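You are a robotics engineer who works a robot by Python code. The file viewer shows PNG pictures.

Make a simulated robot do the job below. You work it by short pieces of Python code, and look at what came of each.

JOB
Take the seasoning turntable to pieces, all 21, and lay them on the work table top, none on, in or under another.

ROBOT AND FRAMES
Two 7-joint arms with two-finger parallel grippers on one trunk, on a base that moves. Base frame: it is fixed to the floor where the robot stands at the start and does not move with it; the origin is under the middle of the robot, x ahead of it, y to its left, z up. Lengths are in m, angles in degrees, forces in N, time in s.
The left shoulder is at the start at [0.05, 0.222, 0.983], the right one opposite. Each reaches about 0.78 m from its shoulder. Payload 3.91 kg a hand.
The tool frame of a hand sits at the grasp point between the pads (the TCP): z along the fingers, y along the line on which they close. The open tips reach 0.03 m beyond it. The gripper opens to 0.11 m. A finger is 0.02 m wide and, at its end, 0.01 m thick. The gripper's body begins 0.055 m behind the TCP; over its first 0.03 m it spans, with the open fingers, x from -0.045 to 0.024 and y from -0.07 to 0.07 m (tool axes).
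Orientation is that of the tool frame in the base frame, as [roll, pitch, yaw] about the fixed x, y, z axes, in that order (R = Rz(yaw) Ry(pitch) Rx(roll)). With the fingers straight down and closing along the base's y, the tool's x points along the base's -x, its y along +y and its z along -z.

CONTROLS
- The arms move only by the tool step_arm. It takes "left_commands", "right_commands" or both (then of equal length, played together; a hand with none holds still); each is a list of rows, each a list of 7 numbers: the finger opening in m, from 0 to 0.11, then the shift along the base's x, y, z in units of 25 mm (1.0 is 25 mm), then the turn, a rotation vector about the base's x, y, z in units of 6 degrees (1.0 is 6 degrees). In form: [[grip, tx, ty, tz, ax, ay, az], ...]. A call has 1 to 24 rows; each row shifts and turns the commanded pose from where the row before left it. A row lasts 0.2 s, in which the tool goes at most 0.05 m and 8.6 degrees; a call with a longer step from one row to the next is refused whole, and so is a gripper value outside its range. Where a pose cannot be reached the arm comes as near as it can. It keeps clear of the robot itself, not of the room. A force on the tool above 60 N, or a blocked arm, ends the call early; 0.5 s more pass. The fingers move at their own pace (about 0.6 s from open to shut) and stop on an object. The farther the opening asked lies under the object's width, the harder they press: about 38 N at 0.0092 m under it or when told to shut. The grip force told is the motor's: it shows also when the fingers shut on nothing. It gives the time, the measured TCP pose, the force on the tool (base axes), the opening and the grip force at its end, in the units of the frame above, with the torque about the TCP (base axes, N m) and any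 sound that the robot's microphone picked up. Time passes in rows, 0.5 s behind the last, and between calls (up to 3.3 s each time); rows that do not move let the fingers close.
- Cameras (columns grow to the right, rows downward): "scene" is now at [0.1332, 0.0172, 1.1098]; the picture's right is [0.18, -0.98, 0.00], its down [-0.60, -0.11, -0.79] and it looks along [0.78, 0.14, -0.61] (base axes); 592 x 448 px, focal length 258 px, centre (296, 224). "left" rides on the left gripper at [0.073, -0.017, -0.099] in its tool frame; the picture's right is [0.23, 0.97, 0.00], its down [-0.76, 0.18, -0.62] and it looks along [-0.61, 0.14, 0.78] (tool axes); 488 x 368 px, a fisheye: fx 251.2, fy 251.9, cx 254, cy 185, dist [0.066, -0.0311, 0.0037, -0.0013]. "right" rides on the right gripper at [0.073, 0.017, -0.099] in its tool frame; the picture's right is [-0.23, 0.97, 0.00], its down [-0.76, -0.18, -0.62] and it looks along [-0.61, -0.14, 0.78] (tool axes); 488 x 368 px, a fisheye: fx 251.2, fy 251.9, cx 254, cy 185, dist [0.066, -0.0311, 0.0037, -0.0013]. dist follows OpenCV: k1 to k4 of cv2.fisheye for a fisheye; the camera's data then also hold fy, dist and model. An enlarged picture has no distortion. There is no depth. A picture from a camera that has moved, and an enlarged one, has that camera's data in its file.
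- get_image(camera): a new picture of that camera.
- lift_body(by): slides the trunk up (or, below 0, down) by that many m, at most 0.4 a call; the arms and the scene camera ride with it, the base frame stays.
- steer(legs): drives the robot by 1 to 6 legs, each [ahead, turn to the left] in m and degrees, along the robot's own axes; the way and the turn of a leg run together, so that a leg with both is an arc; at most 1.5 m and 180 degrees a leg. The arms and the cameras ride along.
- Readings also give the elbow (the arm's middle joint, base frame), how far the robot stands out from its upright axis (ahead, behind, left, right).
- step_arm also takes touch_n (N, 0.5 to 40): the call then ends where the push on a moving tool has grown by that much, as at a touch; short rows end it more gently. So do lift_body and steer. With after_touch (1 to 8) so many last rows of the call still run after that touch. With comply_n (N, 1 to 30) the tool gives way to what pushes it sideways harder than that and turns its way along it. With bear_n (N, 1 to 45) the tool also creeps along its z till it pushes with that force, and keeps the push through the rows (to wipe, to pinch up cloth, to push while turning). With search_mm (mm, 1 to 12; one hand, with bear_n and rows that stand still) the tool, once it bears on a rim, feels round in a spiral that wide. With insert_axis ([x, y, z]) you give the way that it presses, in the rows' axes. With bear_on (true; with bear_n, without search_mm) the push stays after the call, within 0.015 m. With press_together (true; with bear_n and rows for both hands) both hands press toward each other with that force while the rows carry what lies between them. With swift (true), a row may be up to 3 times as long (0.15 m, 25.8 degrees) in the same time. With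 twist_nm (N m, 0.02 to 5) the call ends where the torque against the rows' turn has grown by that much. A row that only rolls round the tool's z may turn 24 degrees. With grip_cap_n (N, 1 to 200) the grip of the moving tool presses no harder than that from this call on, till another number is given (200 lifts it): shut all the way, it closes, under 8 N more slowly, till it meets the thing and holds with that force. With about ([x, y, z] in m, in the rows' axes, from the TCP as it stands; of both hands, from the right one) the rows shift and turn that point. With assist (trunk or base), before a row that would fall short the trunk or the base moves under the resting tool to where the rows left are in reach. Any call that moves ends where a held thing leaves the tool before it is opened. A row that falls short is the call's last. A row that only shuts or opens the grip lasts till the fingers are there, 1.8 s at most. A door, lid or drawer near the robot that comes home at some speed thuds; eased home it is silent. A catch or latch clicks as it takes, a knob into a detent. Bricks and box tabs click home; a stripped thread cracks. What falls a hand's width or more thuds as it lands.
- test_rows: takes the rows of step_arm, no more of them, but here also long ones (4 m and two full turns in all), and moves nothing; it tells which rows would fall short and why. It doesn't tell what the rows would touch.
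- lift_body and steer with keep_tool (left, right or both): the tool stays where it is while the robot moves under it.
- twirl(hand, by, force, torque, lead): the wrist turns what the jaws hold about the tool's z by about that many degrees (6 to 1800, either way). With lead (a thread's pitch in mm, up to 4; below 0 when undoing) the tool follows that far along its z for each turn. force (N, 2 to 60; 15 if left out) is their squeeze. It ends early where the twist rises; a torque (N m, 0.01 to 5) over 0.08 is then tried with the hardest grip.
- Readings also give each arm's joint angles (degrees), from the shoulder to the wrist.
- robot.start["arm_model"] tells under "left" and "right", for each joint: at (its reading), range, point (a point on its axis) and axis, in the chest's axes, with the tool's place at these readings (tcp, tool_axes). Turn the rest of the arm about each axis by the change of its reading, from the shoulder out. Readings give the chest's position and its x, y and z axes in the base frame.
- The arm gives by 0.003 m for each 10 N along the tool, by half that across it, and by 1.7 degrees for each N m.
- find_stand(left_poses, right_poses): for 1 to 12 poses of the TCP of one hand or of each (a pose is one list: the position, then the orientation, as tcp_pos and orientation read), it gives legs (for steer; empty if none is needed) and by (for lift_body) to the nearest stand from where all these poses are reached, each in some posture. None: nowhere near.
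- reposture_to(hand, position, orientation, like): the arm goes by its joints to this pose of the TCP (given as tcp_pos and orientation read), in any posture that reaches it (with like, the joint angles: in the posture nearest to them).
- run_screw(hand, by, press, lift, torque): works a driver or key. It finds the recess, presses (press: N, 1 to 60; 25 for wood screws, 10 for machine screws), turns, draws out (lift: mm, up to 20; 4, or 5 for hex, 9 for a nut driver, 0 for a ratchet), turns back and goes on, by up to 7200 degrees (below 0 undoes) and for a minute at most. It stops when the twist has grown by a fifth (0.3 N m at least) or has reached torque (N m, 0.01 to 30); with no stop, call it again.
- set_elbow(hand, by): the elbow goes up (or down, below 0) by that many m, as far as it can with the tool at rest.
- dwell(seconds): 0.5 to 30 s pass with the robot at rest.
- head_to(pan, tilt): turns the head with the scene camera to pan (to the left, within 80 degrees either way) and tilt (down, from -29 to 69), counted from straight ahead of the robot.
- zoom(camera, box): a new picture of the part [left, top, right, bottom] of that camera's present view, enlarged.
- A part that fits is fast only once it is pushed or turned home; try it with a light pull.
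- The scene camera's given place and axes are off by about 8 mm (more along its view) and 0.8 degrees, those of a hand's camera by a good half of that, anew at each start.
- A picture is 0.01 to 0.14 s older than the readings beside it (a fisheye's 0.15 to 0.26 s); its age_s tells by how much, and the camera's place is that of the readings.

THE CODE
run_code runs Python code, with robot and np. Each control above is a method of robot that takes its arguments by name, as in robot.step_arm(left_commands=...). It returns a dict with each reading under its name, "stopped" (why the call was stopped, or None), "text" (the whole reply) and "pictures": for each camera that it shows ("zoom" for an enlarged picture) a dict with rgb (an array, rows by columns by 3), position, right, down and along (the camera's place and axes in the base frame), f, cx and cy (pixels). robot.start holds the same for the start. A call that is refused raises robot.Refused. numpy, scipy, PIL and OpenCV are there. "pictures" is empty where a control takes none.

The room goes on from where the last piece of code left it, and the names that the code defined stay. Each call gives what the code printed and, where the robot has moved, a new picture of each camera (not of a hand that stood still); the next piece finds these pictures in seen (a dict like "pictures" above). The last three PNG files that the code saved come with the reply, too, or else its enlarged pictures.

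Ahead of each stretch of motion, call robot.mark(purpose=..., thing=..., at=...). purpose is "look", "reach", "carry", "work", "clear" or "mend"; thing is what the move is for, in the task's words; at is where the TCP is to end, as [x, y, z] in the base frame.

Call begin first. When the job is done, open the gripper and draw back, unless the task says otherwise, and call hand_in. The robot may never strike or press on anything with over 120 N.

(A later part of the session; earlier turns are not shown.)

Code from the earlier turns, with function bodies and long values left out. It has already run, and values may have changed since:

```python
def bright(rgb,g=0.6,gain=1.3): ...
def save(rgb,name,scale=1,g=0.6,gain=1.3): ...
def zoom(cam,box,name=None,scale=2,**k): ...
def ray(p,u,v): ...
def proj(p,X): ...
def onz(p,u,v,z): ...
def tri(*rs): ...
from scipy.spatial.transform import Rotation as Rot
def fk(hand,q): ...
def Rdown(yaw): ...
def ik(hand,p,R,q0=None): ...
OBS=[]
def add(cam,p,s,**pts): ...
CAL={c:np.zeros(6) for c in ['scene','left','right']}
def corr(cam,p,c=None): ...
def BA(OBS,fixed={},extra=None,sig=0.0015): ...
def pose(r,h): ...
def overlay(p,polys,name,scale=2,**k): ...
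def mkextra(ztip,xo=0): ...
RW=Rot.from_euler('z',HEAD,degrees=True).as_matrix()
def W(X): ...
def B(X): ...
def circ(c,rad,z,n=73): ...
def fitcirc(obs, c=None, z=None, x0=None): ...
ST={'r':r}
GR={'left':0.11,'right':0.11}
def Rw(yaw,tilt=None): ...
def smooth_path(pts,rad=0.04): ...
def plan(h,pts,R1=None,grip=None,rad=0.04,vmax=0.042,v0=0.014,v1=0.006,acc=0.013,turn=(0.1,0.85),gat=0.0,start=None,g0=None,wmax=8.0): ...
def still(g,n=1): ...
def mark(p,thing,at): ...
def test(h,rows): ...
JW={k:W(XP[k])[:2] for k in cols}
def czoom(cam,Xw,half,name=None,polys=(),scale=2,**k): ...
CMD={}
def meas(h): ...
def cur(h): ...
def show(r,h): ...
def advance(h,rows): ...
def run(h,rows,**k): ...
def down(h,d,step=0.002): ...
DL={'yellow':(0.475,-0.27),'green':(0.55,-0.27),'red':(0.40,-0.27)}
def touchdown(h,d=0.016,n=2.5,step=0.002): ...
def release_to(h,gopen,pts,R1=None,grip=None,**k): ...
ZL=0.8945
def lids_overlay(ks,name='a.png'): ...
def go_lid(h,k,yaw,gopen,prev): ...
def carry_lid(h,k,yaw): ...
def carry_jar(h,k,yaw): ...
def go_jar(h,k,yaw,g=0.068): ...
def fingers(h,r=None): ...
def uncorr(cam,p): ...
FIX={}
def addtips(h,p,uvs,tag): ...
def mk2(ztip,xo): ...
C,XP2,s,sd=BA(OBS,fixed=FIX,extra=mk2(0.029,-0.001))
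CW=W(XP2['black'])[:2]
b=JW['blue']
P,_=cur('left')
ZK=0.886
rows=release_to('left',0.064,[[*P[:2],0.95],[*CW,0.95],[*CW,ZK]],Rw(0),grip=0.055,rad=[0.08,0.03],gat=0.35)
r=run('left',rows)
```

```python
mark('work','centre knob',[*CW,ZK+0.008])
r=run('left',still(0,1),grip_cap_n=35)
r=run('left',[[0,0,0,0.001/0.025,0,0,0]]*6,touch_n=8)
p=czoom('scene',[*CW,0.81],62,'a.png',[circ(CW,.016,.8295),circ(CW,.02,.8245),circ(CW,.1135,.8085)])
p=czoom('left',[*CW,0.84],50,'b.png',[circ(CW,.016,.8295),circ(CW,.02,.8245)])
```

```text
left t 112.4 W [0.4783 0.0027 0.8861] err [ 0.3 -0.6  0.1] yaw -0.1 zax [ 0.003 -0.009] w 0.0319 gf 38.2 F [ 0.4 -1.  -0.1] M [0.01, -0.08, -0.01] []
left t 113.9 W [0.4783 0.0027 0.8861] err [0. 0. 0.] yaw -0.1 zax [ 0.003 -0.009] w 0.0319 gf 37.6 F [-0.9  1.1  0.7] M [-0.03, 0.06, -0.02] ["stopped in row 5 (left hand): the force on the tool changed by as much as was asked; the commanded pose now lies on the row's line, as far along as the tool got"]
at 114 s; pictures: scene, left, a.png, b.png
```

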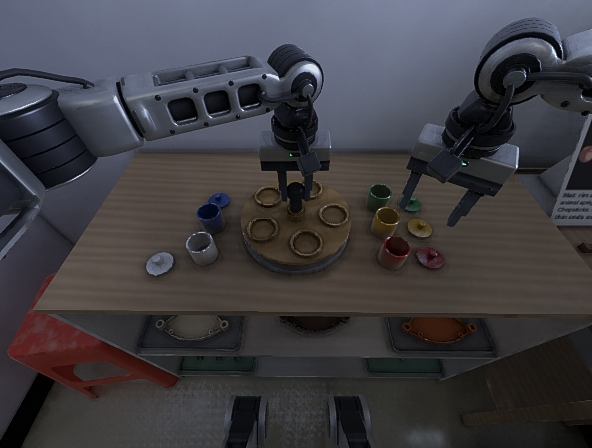

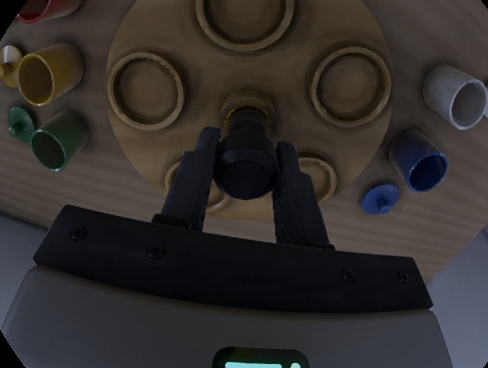

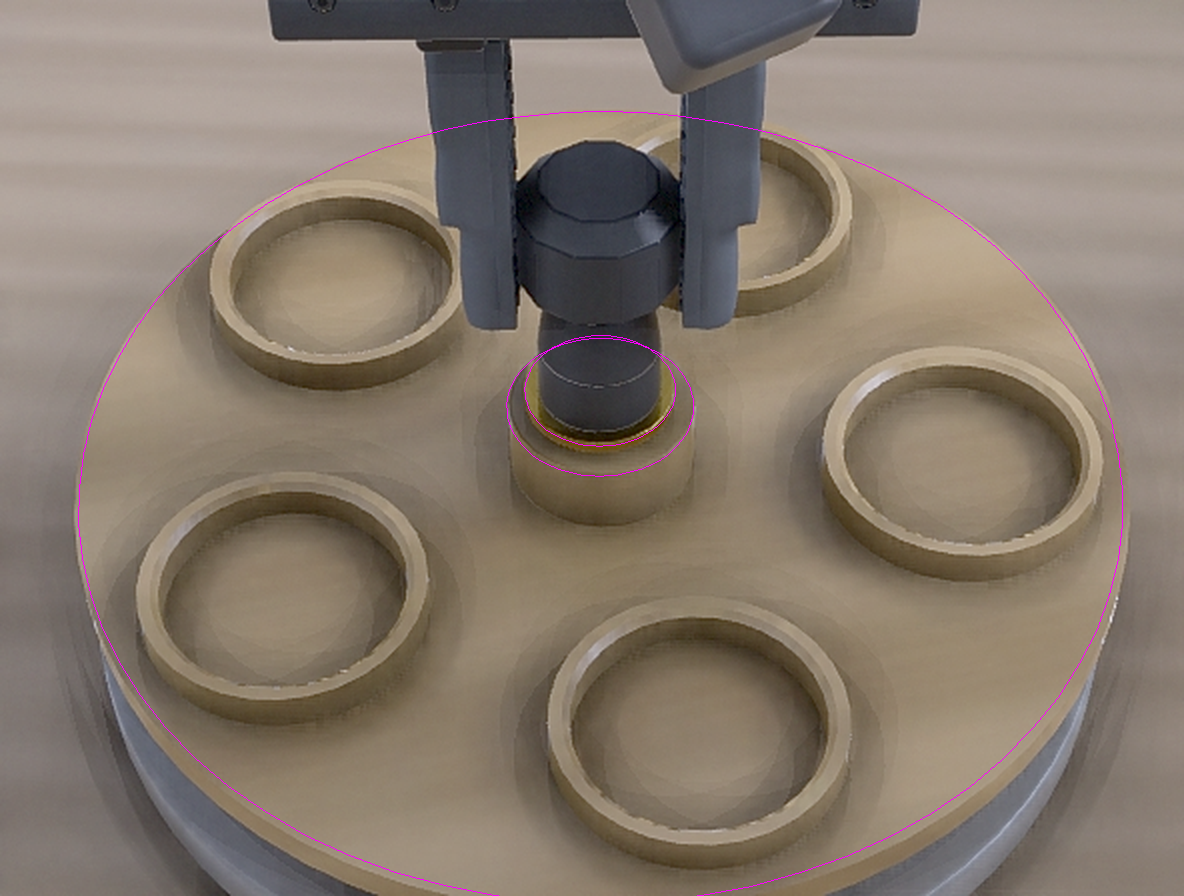

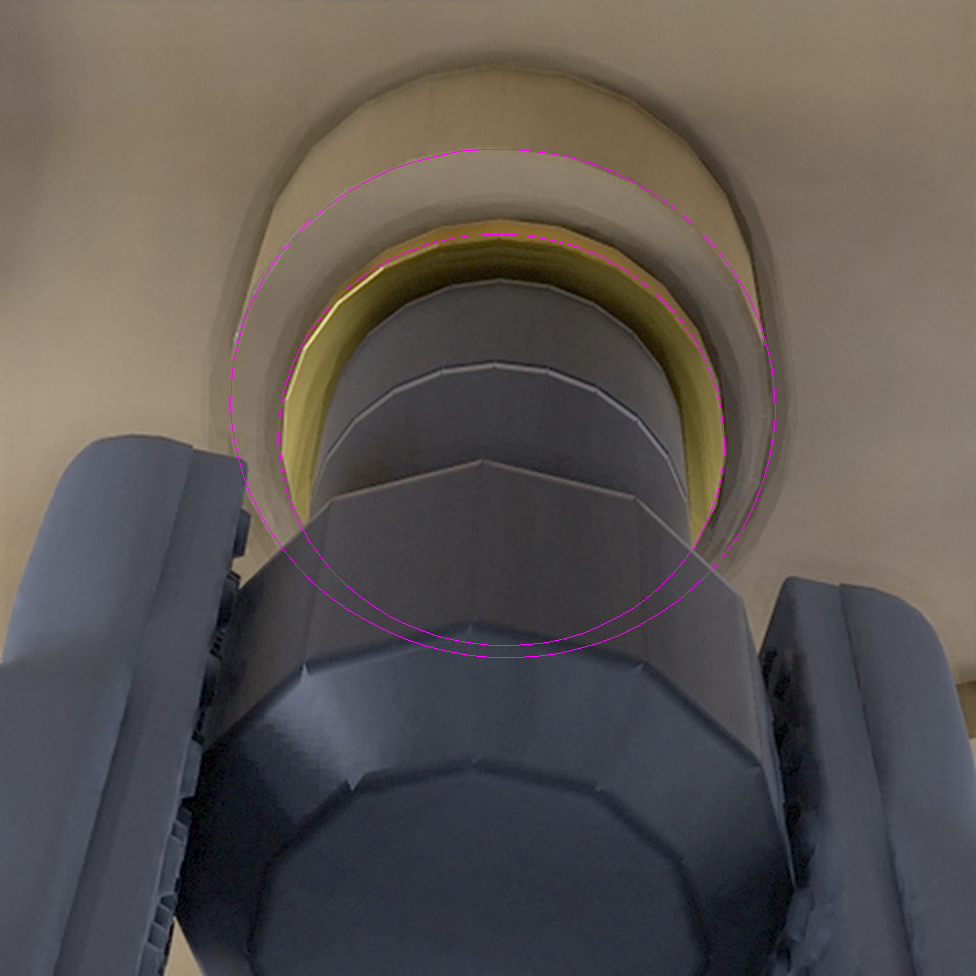

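```python
CMD['left']=(np.array([*CW,0.8861]),Rw(0))
mark('work','centre knob',[*CW,ZK])
r=run('left',[[0,0,0,0,0,0,0.5]]*8,twist_nm=0.4)
print(r['text'])
p=czoom('scene',[*CW,0.80],68,'a.png',[circ(CW,.016,.8295),circ(CW,.02,.8245),circ(CW,.1135,.8085)]+[circ(JW[k],.03,.817) for k in ('blue','white')])
p=czoom('left',[*CW,0.84],50,'b.png',[circ(CW,.016,.8295),circ(CW,.02,.8245)])
```

```text
left t 115.8 W [0.4782 0.0031 0.8862] err [ 0.2 -0.1  0.1] yaw 23.5 zax [ 0.006 -0.009] w 0.0319 gf 38.0 F [0.1 1.1 0.5] M [-0.04, 0.02, -0.03] []
t: 115.8
left_tcp_pos: [0.6657, 0.3426, 0.8862]
left_orientation: [-179.4, 0.1, -142.7]
left_contact_force: [-0.2, 1.1, 0.5]
left_ft_torque: [-0.04, 0.02, -0.03]
left_gripper_width: 0.0319
left_grasp_force: 38.0
left_joint angles: [84.1, 11.3, -86.2, 78.1, -96.3, 90.9, -90.0]
left_elbow: [0.4737, 0.5616, 1.0726]
right_tcp_pos: [0.6398, 0.1174, 0.9294]
right_orientation: [179.8, 0.2, 163.7]
right_contact_force: [0.6, -0.9, 0.0]
right_ft_torque: [0.02, -0.02, -0.02]
right_gripper_width: 0.064
right_grasp_force: 0.0
right_joint angles: [102.1, 53.7, -100.8, 115.0, -84.2, 85.9, -89.4]
right_elbow: [0.5409, -0.1579, 1.1383]
left joints allow a turn about the tool's z of: [80.0, -260.0]
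trunk travel left (down, up): [-0.343, 0.14]
robot x, y, heading: [0.2019, 0.2245, 13.7]
stands out: [0.525, 0.293, 0.322, 0.515]
chest position: [0.2017, 0.2256, 1.1002]
chest axes: [[0.971, 0.2391, 0.0], [-0.2391, 0.971, 0.0], [0.0, 0.0, 1.0]]
head pan, tilt: [0.0, 50.0]
stops so far: 1
at 116 s; pictures: scene, left, a.png, b.png
```

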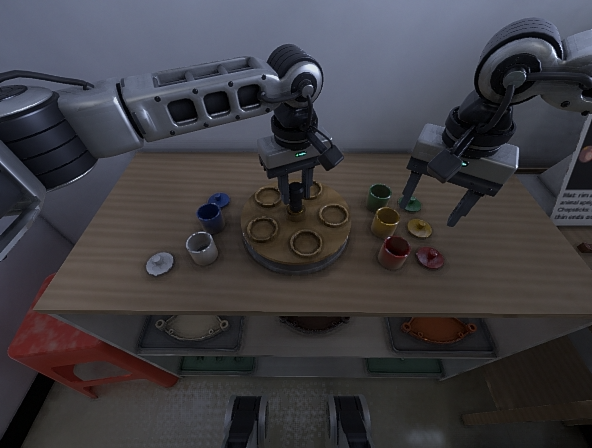

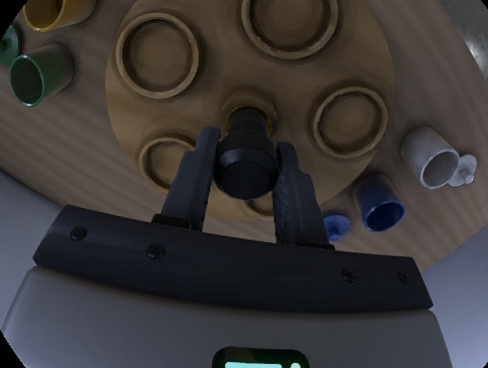

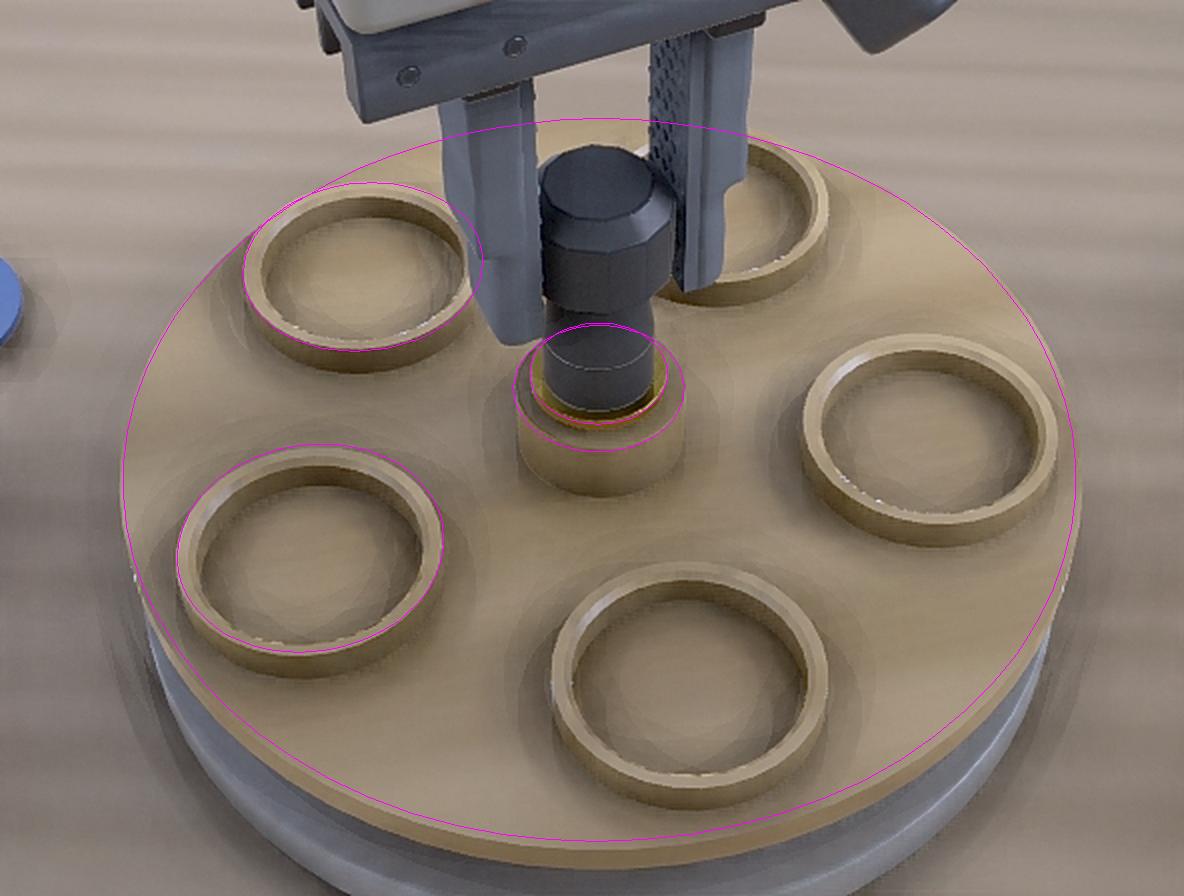

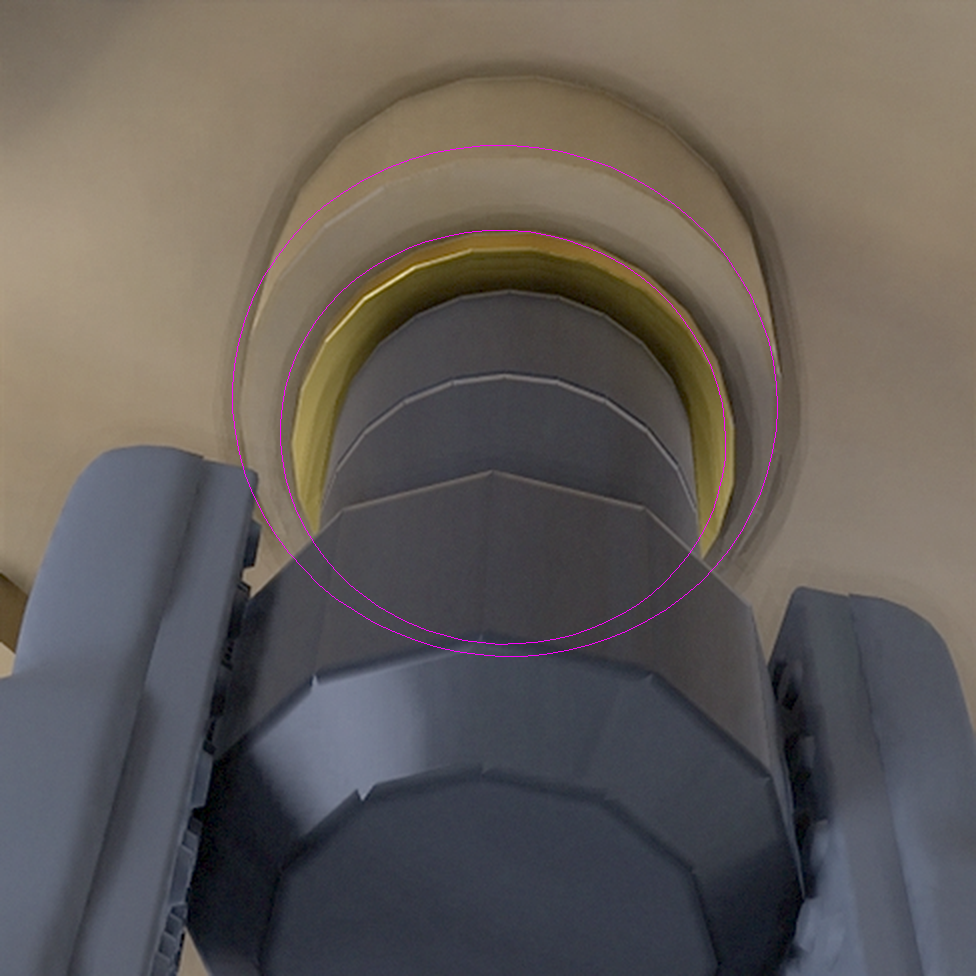

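```python
r=run('left',[[0,0,0,0,0,0,1.0]]*16+still(0,3),twist_nm=0.25)
p=czoom('scene',[*CW,0.84],30,'a.png',[circ(CW,.016,.8295),circ(CW,.02,.8245)])
p=czoom('left',[*CW,0.84],50,'b.png',[circ(CW,.016,.8295),circ(CW,.02,.8245)])
```

```text
left t 119.6 W [0.4768 0.0035 0.8861] err [-1.2  0.2  0. ] yaw 119.7 zax [0.005 0.005] w 0.0319 gf 37.7 F [-6.3  3.4  0.4] M [-0.03, -0.06, -0.06] []
at 120 s; pictures: scene, left, a.png, b.png
```

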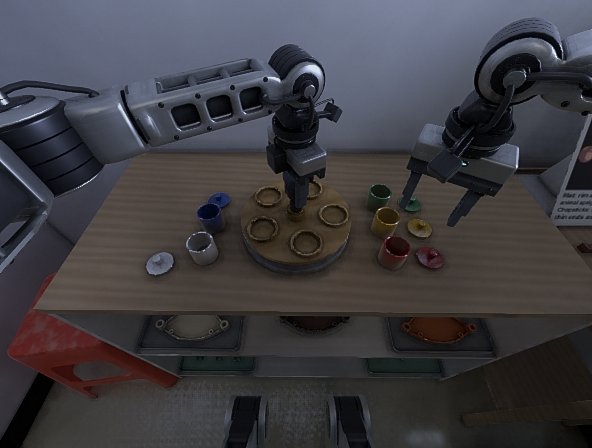

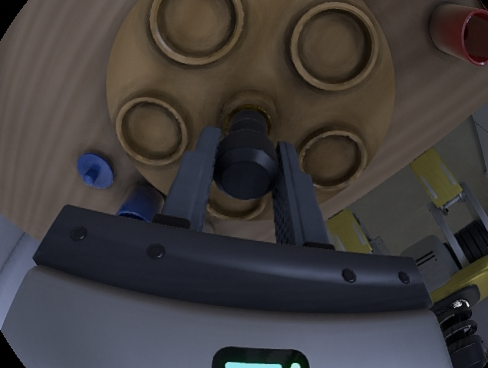

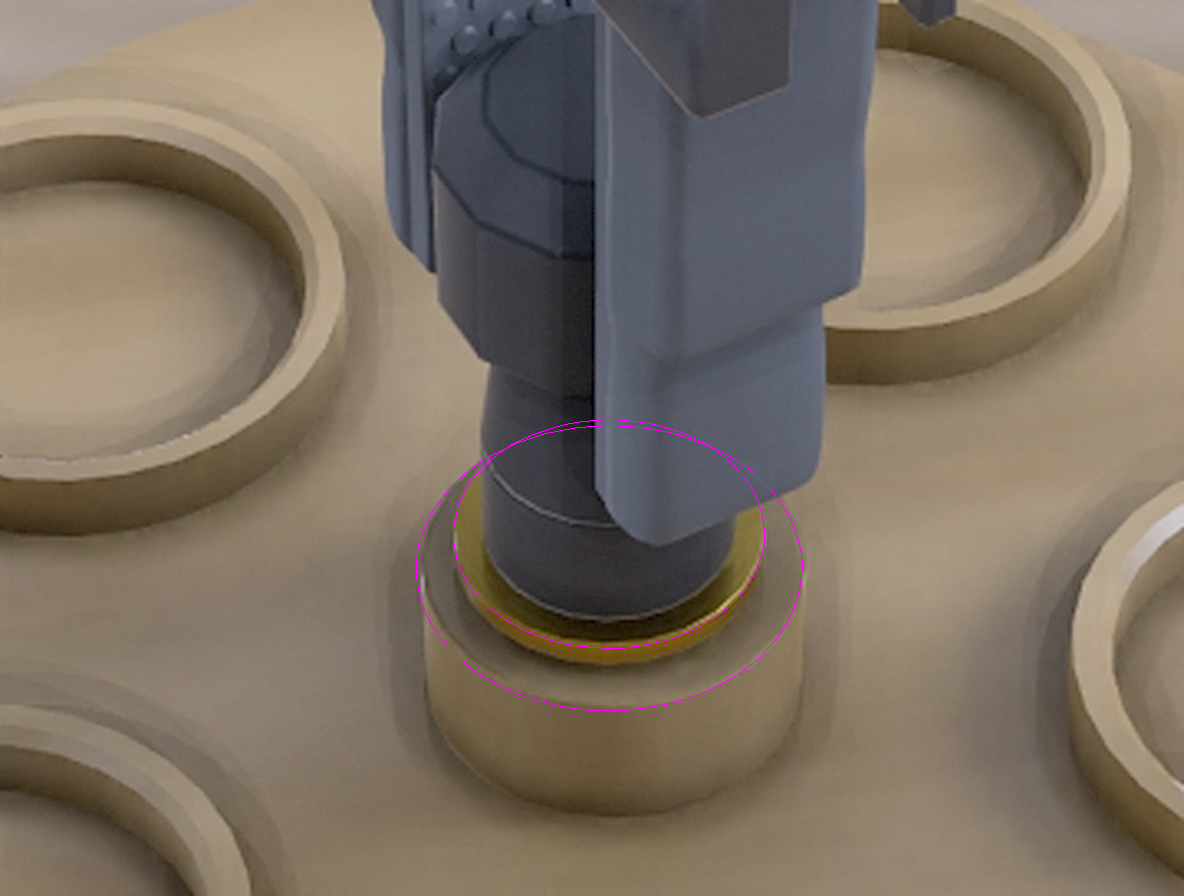

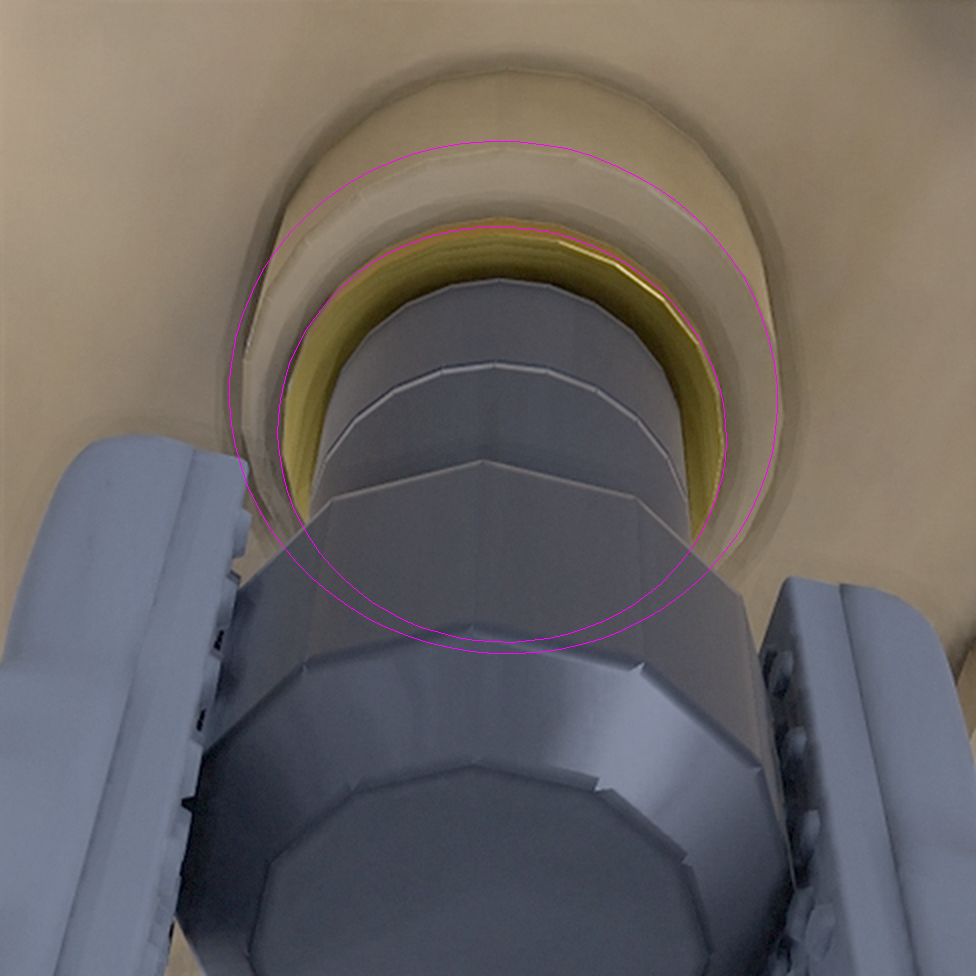

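```python
mark('work','centre knob',[*CW,ZK+0.008])
e=RW@np.array([-0.001,0.0005,0])/0.025
rows=[[0,e[0]/2,e[1]/2,0.001/0.025,0,0,0]]*2+[[0,0,0,0.001/0.025,0,0,0]]*6
r=run('left',[[float(x) for x in q] for q in rows],touch_n=18)
p=czoom('scene',[*CW,0.79],72,'a.png',[circ(CW,.016,.8295),circ(CW,.02,.8245),circ(CW,.1135,.8085),circ(CW,.115,.759)])
p=czoom('left',[*CW,0.84],50,'b.png',[circ(CW,.016,.8295),circ(CW,.02,.8245)])
```

```text
left t 121.4 W [0.4769 0.0034 0.8861] err [-0.1 -0.3 -8. ] yaw 119.7 zax [0.005 0.005] w 0.0319 gf 37.8 F [ -2.4   0.5 -15.7] M [-0.03, -0.12, -0.01] []
at 121 s; pictures: scene, a.png, b.png
```

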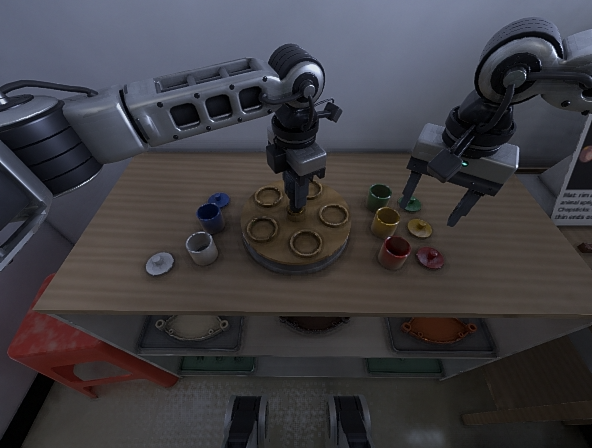

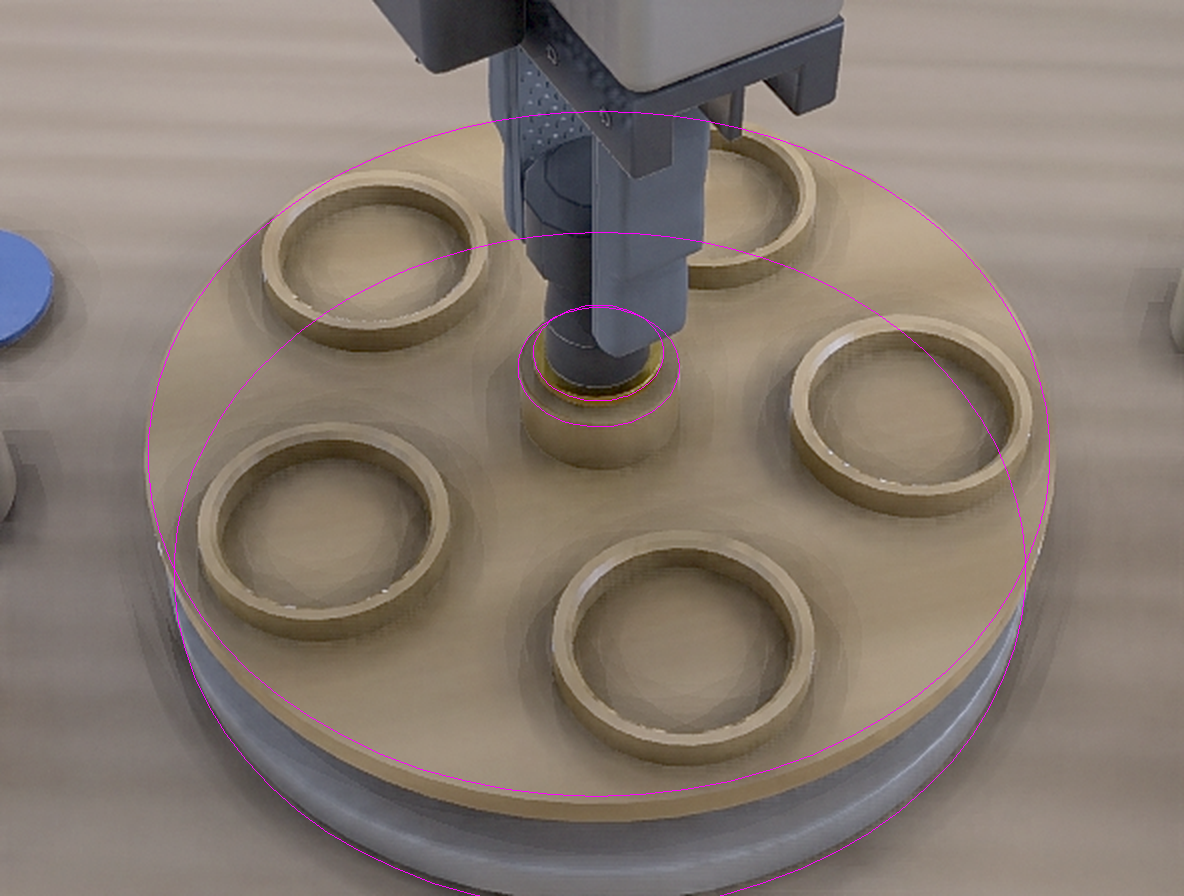

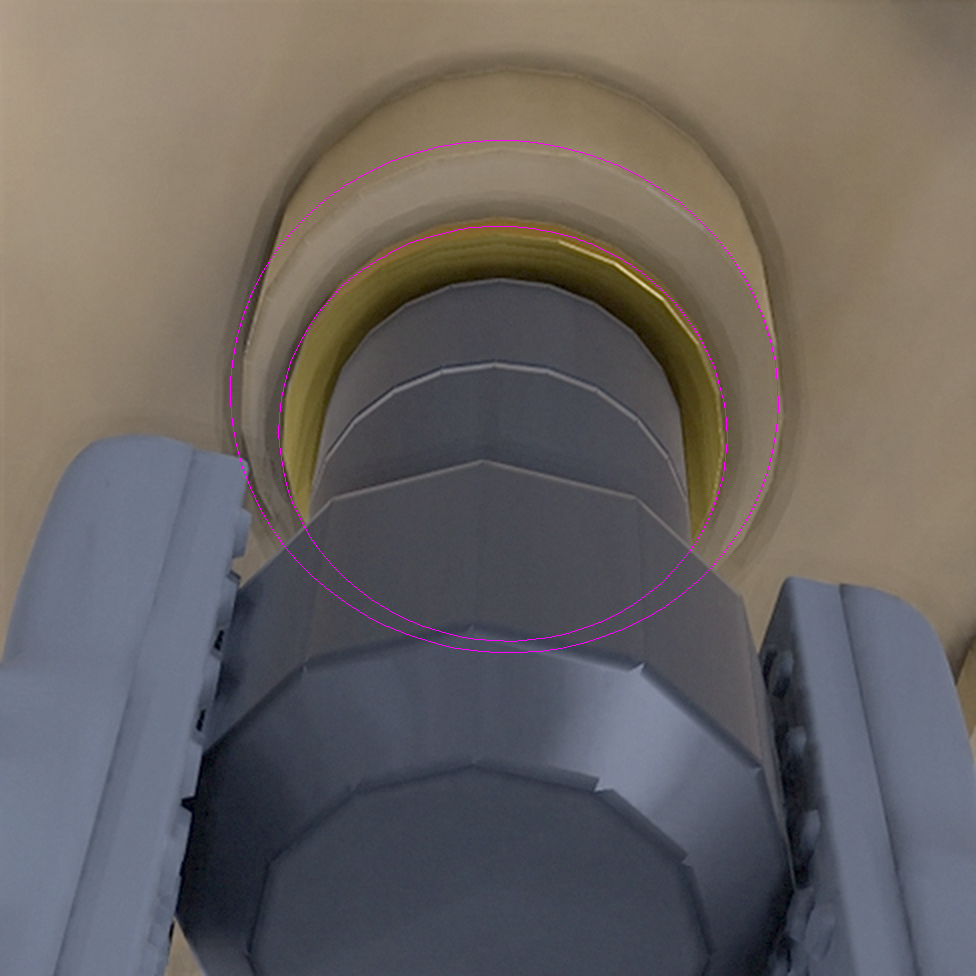

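```python
r=run('left',[[0,0,0,0,0,0,1.25]]*20+still(0,3),twist_nm=0.4)
print(r['left_joint angles'])
p=czoom('scene',[*CW,0.84],30,'a.png',[circ(CW,.016,.8295),circ(CW,.02,.8245)])
p=czoom('left',[*CW,0.84],50,'b.png',[circ(CW,.016,.8295),circ(CW,.02,.8245)])
```

```text
left t 126.1 W [0.4779 0.0032 0.8874] err [ 0.9 -0.5 -6.7] yaw -90.2 zax [-0.01   0.004] w 0.0319 gf 38.5 F [ -0.   -0.2 -20. ] M [0.0, -0.07, -0.01] []
[77.4, 9.7, -75.6, 77.4, -104.6, 99.2, 154.8]
at 126 s; pictures: scene, left, a.png, b.png
```

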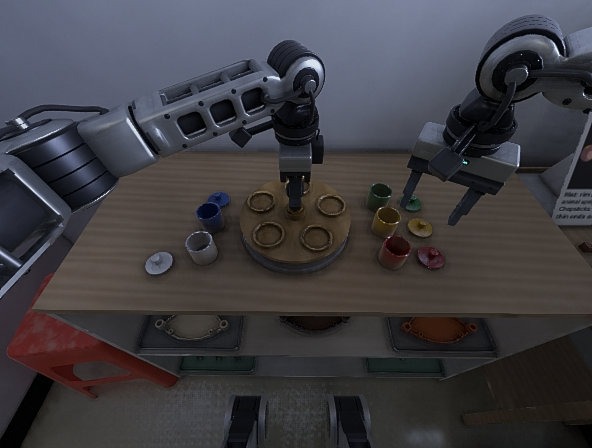

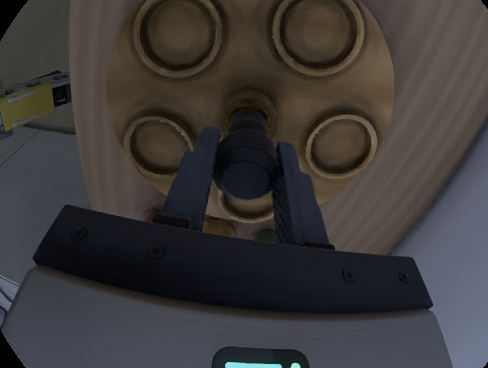

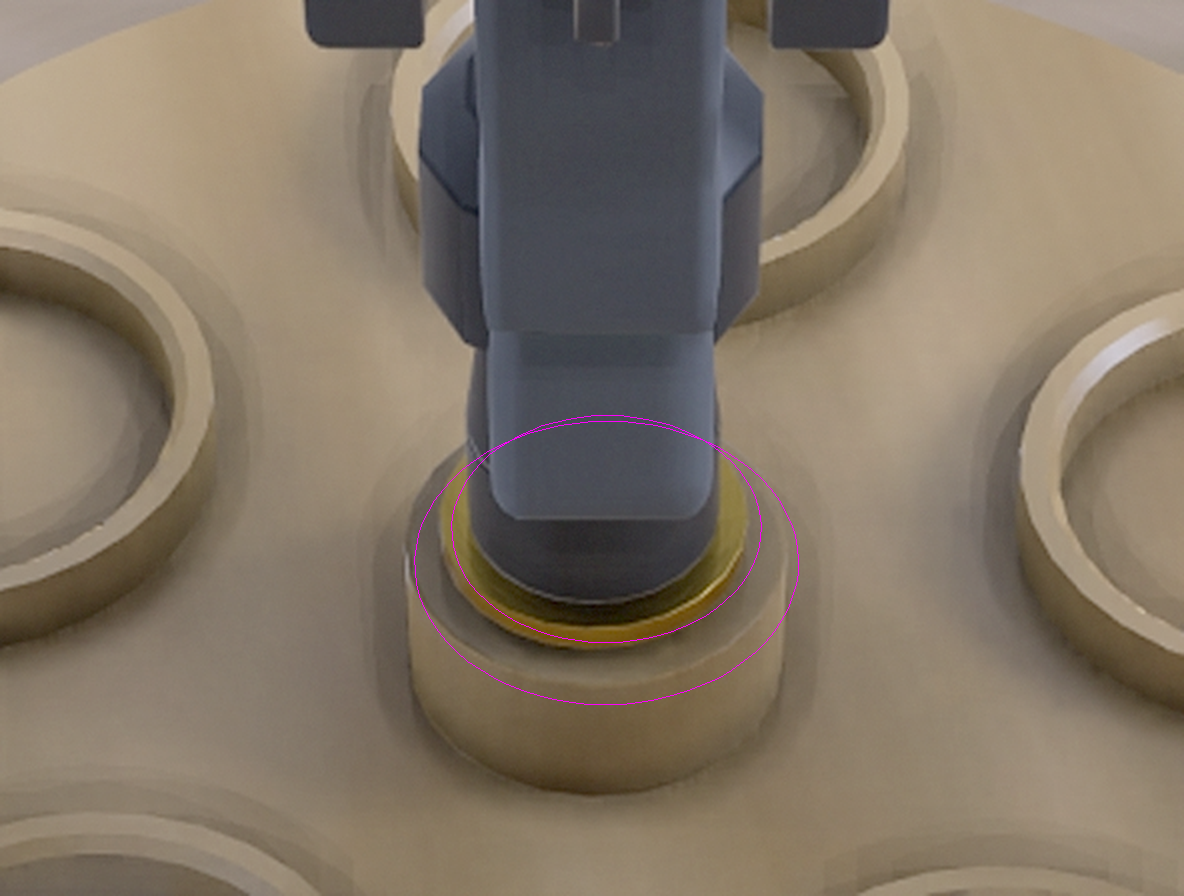

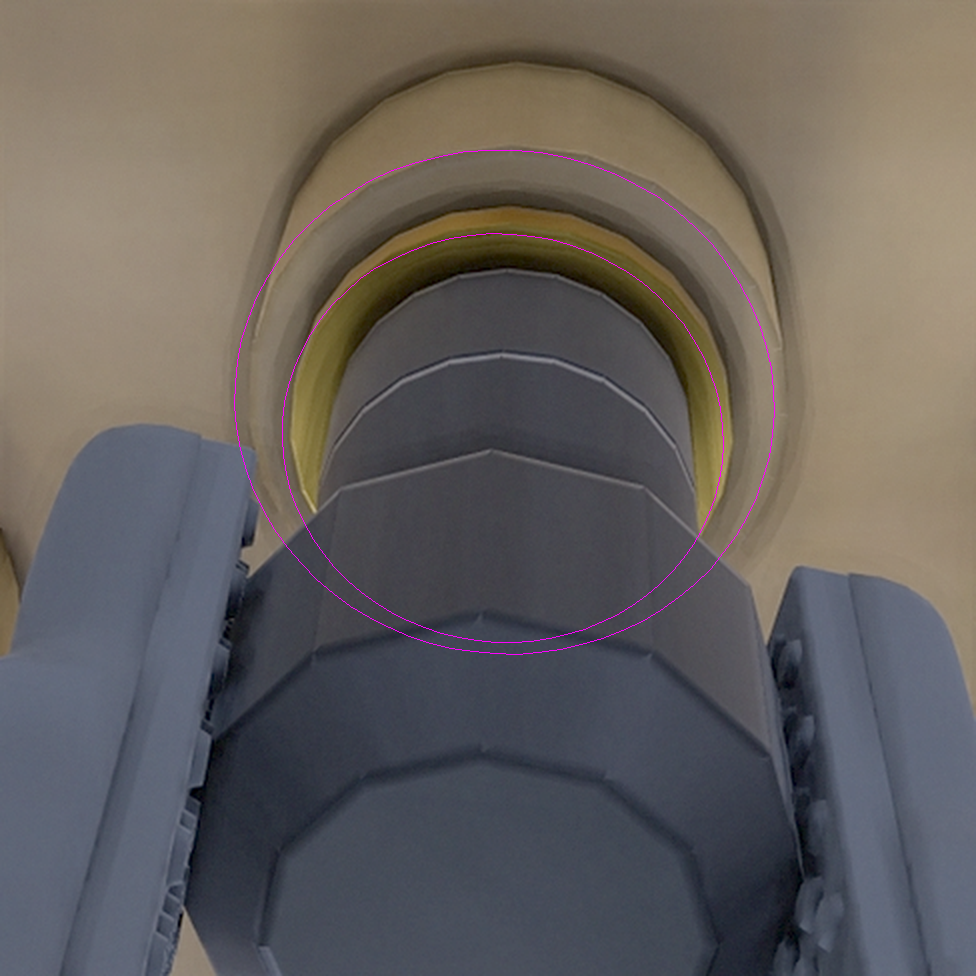

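```python
mark('work','centre knob',[*CW,ZK])
r=run('left',[[0,0,0,-0.002/0.025,0,0,0]]*4+still(0,3))
def Rlean(yaw,th):
    R=Rdown(yaw);return R@Rot.from_rotvec([0,-np.radians(th),0]).as_matrix()
print(Rlean(0,40))
for yaw in (0,20,40,55):
  for th in (30,40):
    R=Rlean(yaw,th);u=-Rot.from_euler('z',yaw,degrees=True).apply([1,0,0])
    edge=np.r_[CW,0.8085]+u*0.03
    T=edge-R@np.array([0.01,0,0.03])
    q,e=ik('right',T-[0,0,1.1002],R,r['right_joint angles']);print(yaw,th,T,np.round(q),round(e,2),np.round(fk('right',q)[2][3]+[0,0,1.1],3))
p=czoom('scene',[*CW,0.79],72,'a.png',[circ(CW,.016,.8295),circ(CW,.02,.8245),circ(CW,.1135,.8085),circ(CW,.115,.759)])
```

```text
left t 127.6 W [0.4775 0.0033 0.8871] err [ 0.5 -0.4  1. ] yaw -90.3 zax [-0.007  0.002] w 0.0319 gf 38.2 F [2.2 0.8 0.7] M [0.01, -0.06, 0.02] []
[[-0.766   0.      0.6428]
 [ 0.      1.      0.    ]
 [-0.6428  0.     -0.766 ]]
0 30 [0.4417 0.0032 0.8395] [  90.   13. -109.  106. -126.   76.  -78.] 0.0 [ 0.344 -0.271  1.095]
0 40 [0.4364 0.0032 0.8379] [  88.   12. -112.  111. -139.   81.  -69.] 0.0 [ 0.345 -0.265  1.084]
20 30 [ 0.4439 -0.0092  0.8395] [  90.   22. -109.  110. -128.   65.  -99.] 0.0 [ 0.333 -0.315  1.093]
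20 40 [ 0.4389 -0.011   0.8379] [  86.   24. -110.  116. -146.   67.  -90.] 0.0 [ 0.328 -0.326  1.075]
40 30 [ 0.4502 -0.0201  0.8395] [  90.   29. -109.  110. -122.   52. -126.] 0.0 [ 0.32  -0.349  1.094]
40 40 [ 0.4461 -0.0235  0.8379] [  86.   34. -109.  116. -140.   48. -116.] 0.0 [ 0.307 -0.372  1.074]
55 30 [ 0.4572 -0.0265  0.8395] [  89.   32. -108.  106. -110.   45. -153.] 0.0 [ 0.312 -0.364  1.091]
55 40 [ 0.4541 -0.0309  0.8379] [  88.   37. -111.  111. -123.   34. -144.] 0.0 [ 0.298 -0.387  1.085]
at 128 s; pictures: scene, a.png
```

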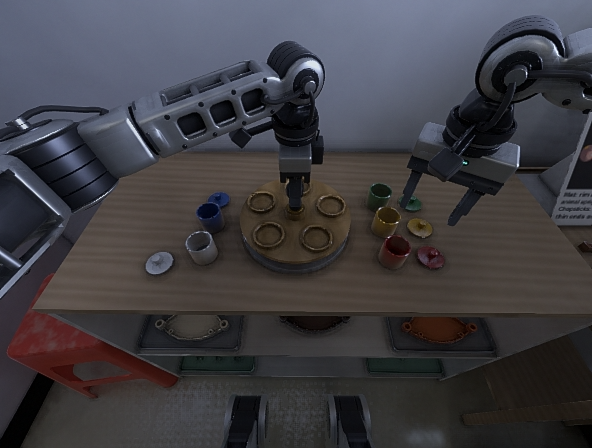

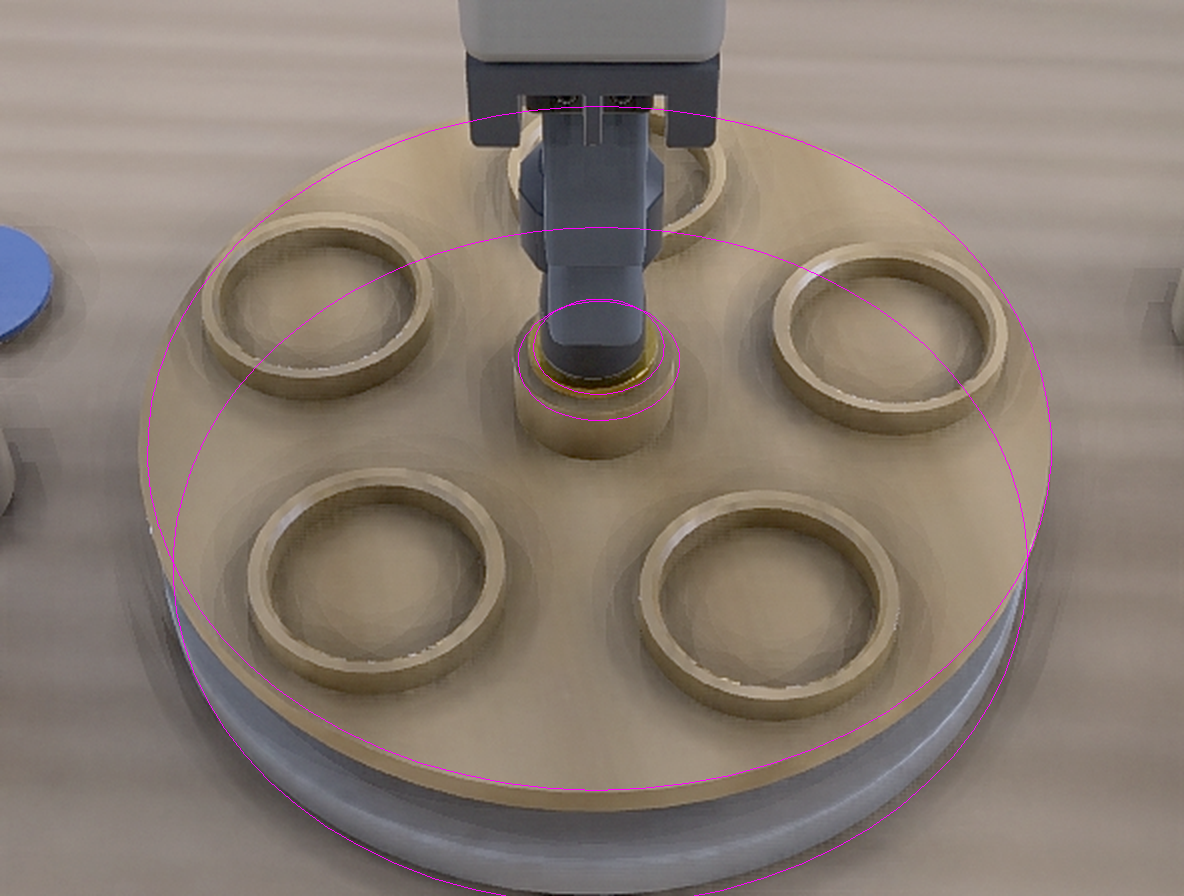

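```python
p2=czoom('left',[*CW,0.84],50,'b.png',[circ(CW,.016,.8295),circ(CW,.02,.8245)])
CW2=W(onz(p,594/2-.5,356/2-.5,0.8245))[:2];print(CW2, W(onz(p,770/2,595/2,0.817))[:2]-CW2)
CW=np.array([0.4778,0.0042])
Rp=Rlean(40,40);u=-Rot.from_euler('z',40,degrees=True).apply([1,0,0])
Tp=np.r_[CW,0.8085]+u*0.03-Rp@np.array([0.01,0,0.03])
rowsR=plan('right',[Tp+u*0.07+[0,0,0.075],Tp+[0,0,0.010]],Rp,grip=0.048,rad=0.05,turn=(0.0,0.65));print(len(rowsR))
rowsL=[[0,0,0,0,0,0,-50/6/8]]*8+still(0,len(rowsR)-8)
print(robot.test_rows(left_commands=rowsL,right_commands=rowsR)['text'])
```

```text
[0.4793 0.0045] [-0.0681 -0.0412]
15
every row is in reach
at 128 s; pictures: scene, b.png
```

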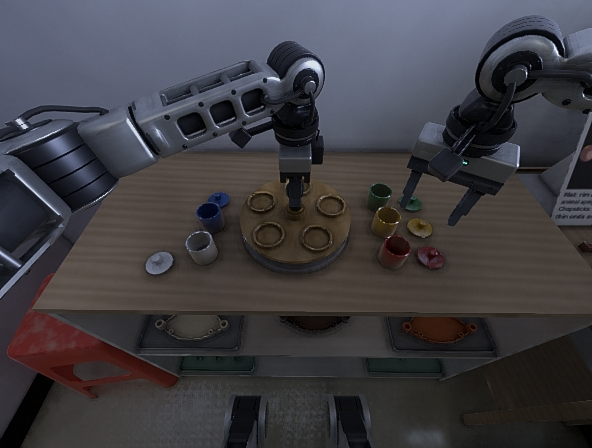

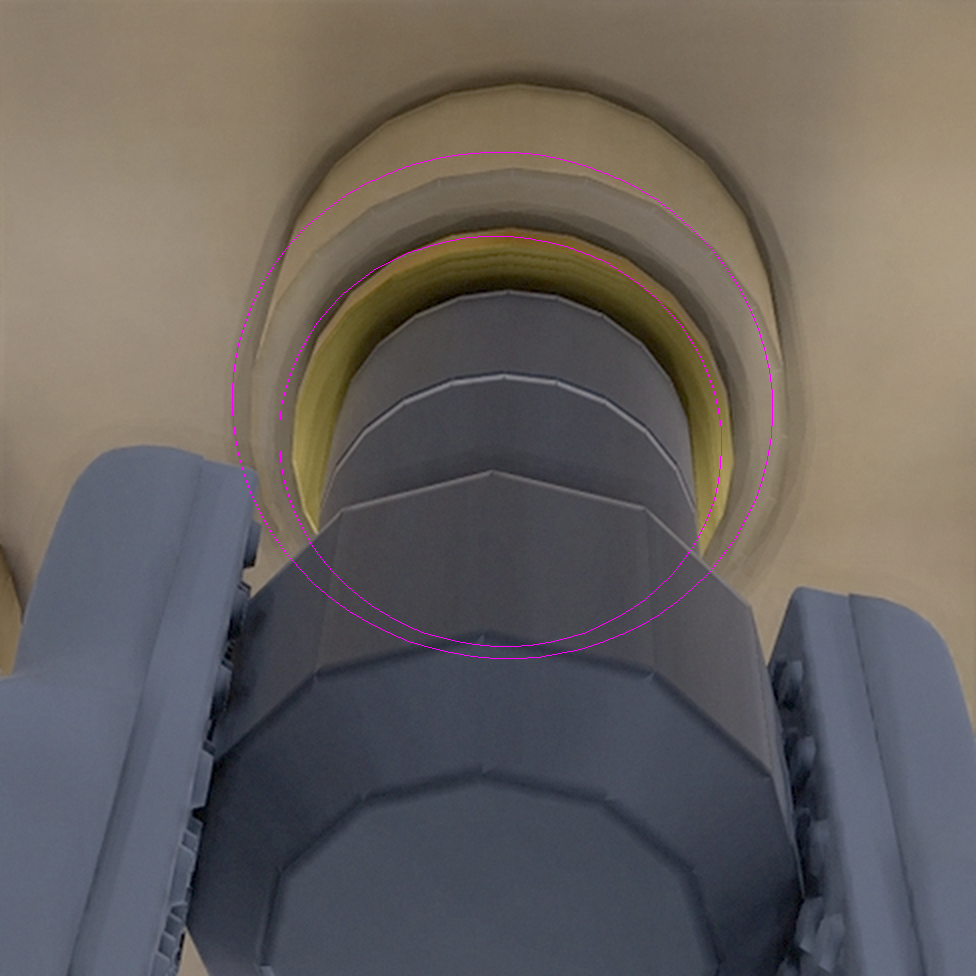

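```python
def run2(rl,rr,**k):
    tl,tr=advance('left',rl),advance('right',rr)
    r=robot.step_arm(left_commands=[[float(x) for x in q] for q in rl],right_commands=[[float(x) for x in q] for q in rr],**k);ST['r']=r
    GR['left']=rl[-1][0];GR['right']=rr[-1][0]
    CMD['left'],CMD['right']=(meas('left'),meas('right')) if r['stopped'] else (tl,tr)
    show(r,'left');show(r,'right');return r
mark('reach','turntable plate (to hold it down)',Tp)
r=run2(rowsL,rowsR)
p=czoom('scene',[*CW,0.83],60,'a.png',fingers('right'))
p=czoom('right',[*CW,0.82],90,'b.png',[circ(CW,.02,.8245),circ(CW,.02,.8085)])
```

```text
left t 131.0 W [0.4765 0.0028 0.8875] err [-0.5 -0.9  1.4] yaw -140.4 zax [-0.003  0.006] w 0.0319 gf 38.1 F [-0.3 -0.5  0.2] M [0.0, 0.03, -0.06] []
right t 131.0 W [ 0.4454 -0.0222  0.8481] err [-0.5  0.4  0.2] yaw 39.8 zax [0.494 0.415] w 0.0482 gf 0.1 F [-0.1 -0.8  0.5] M [-0.03, 0.02, -0.01] []
at 131 s; pictures: scene, right, left, a.png, b.png
```

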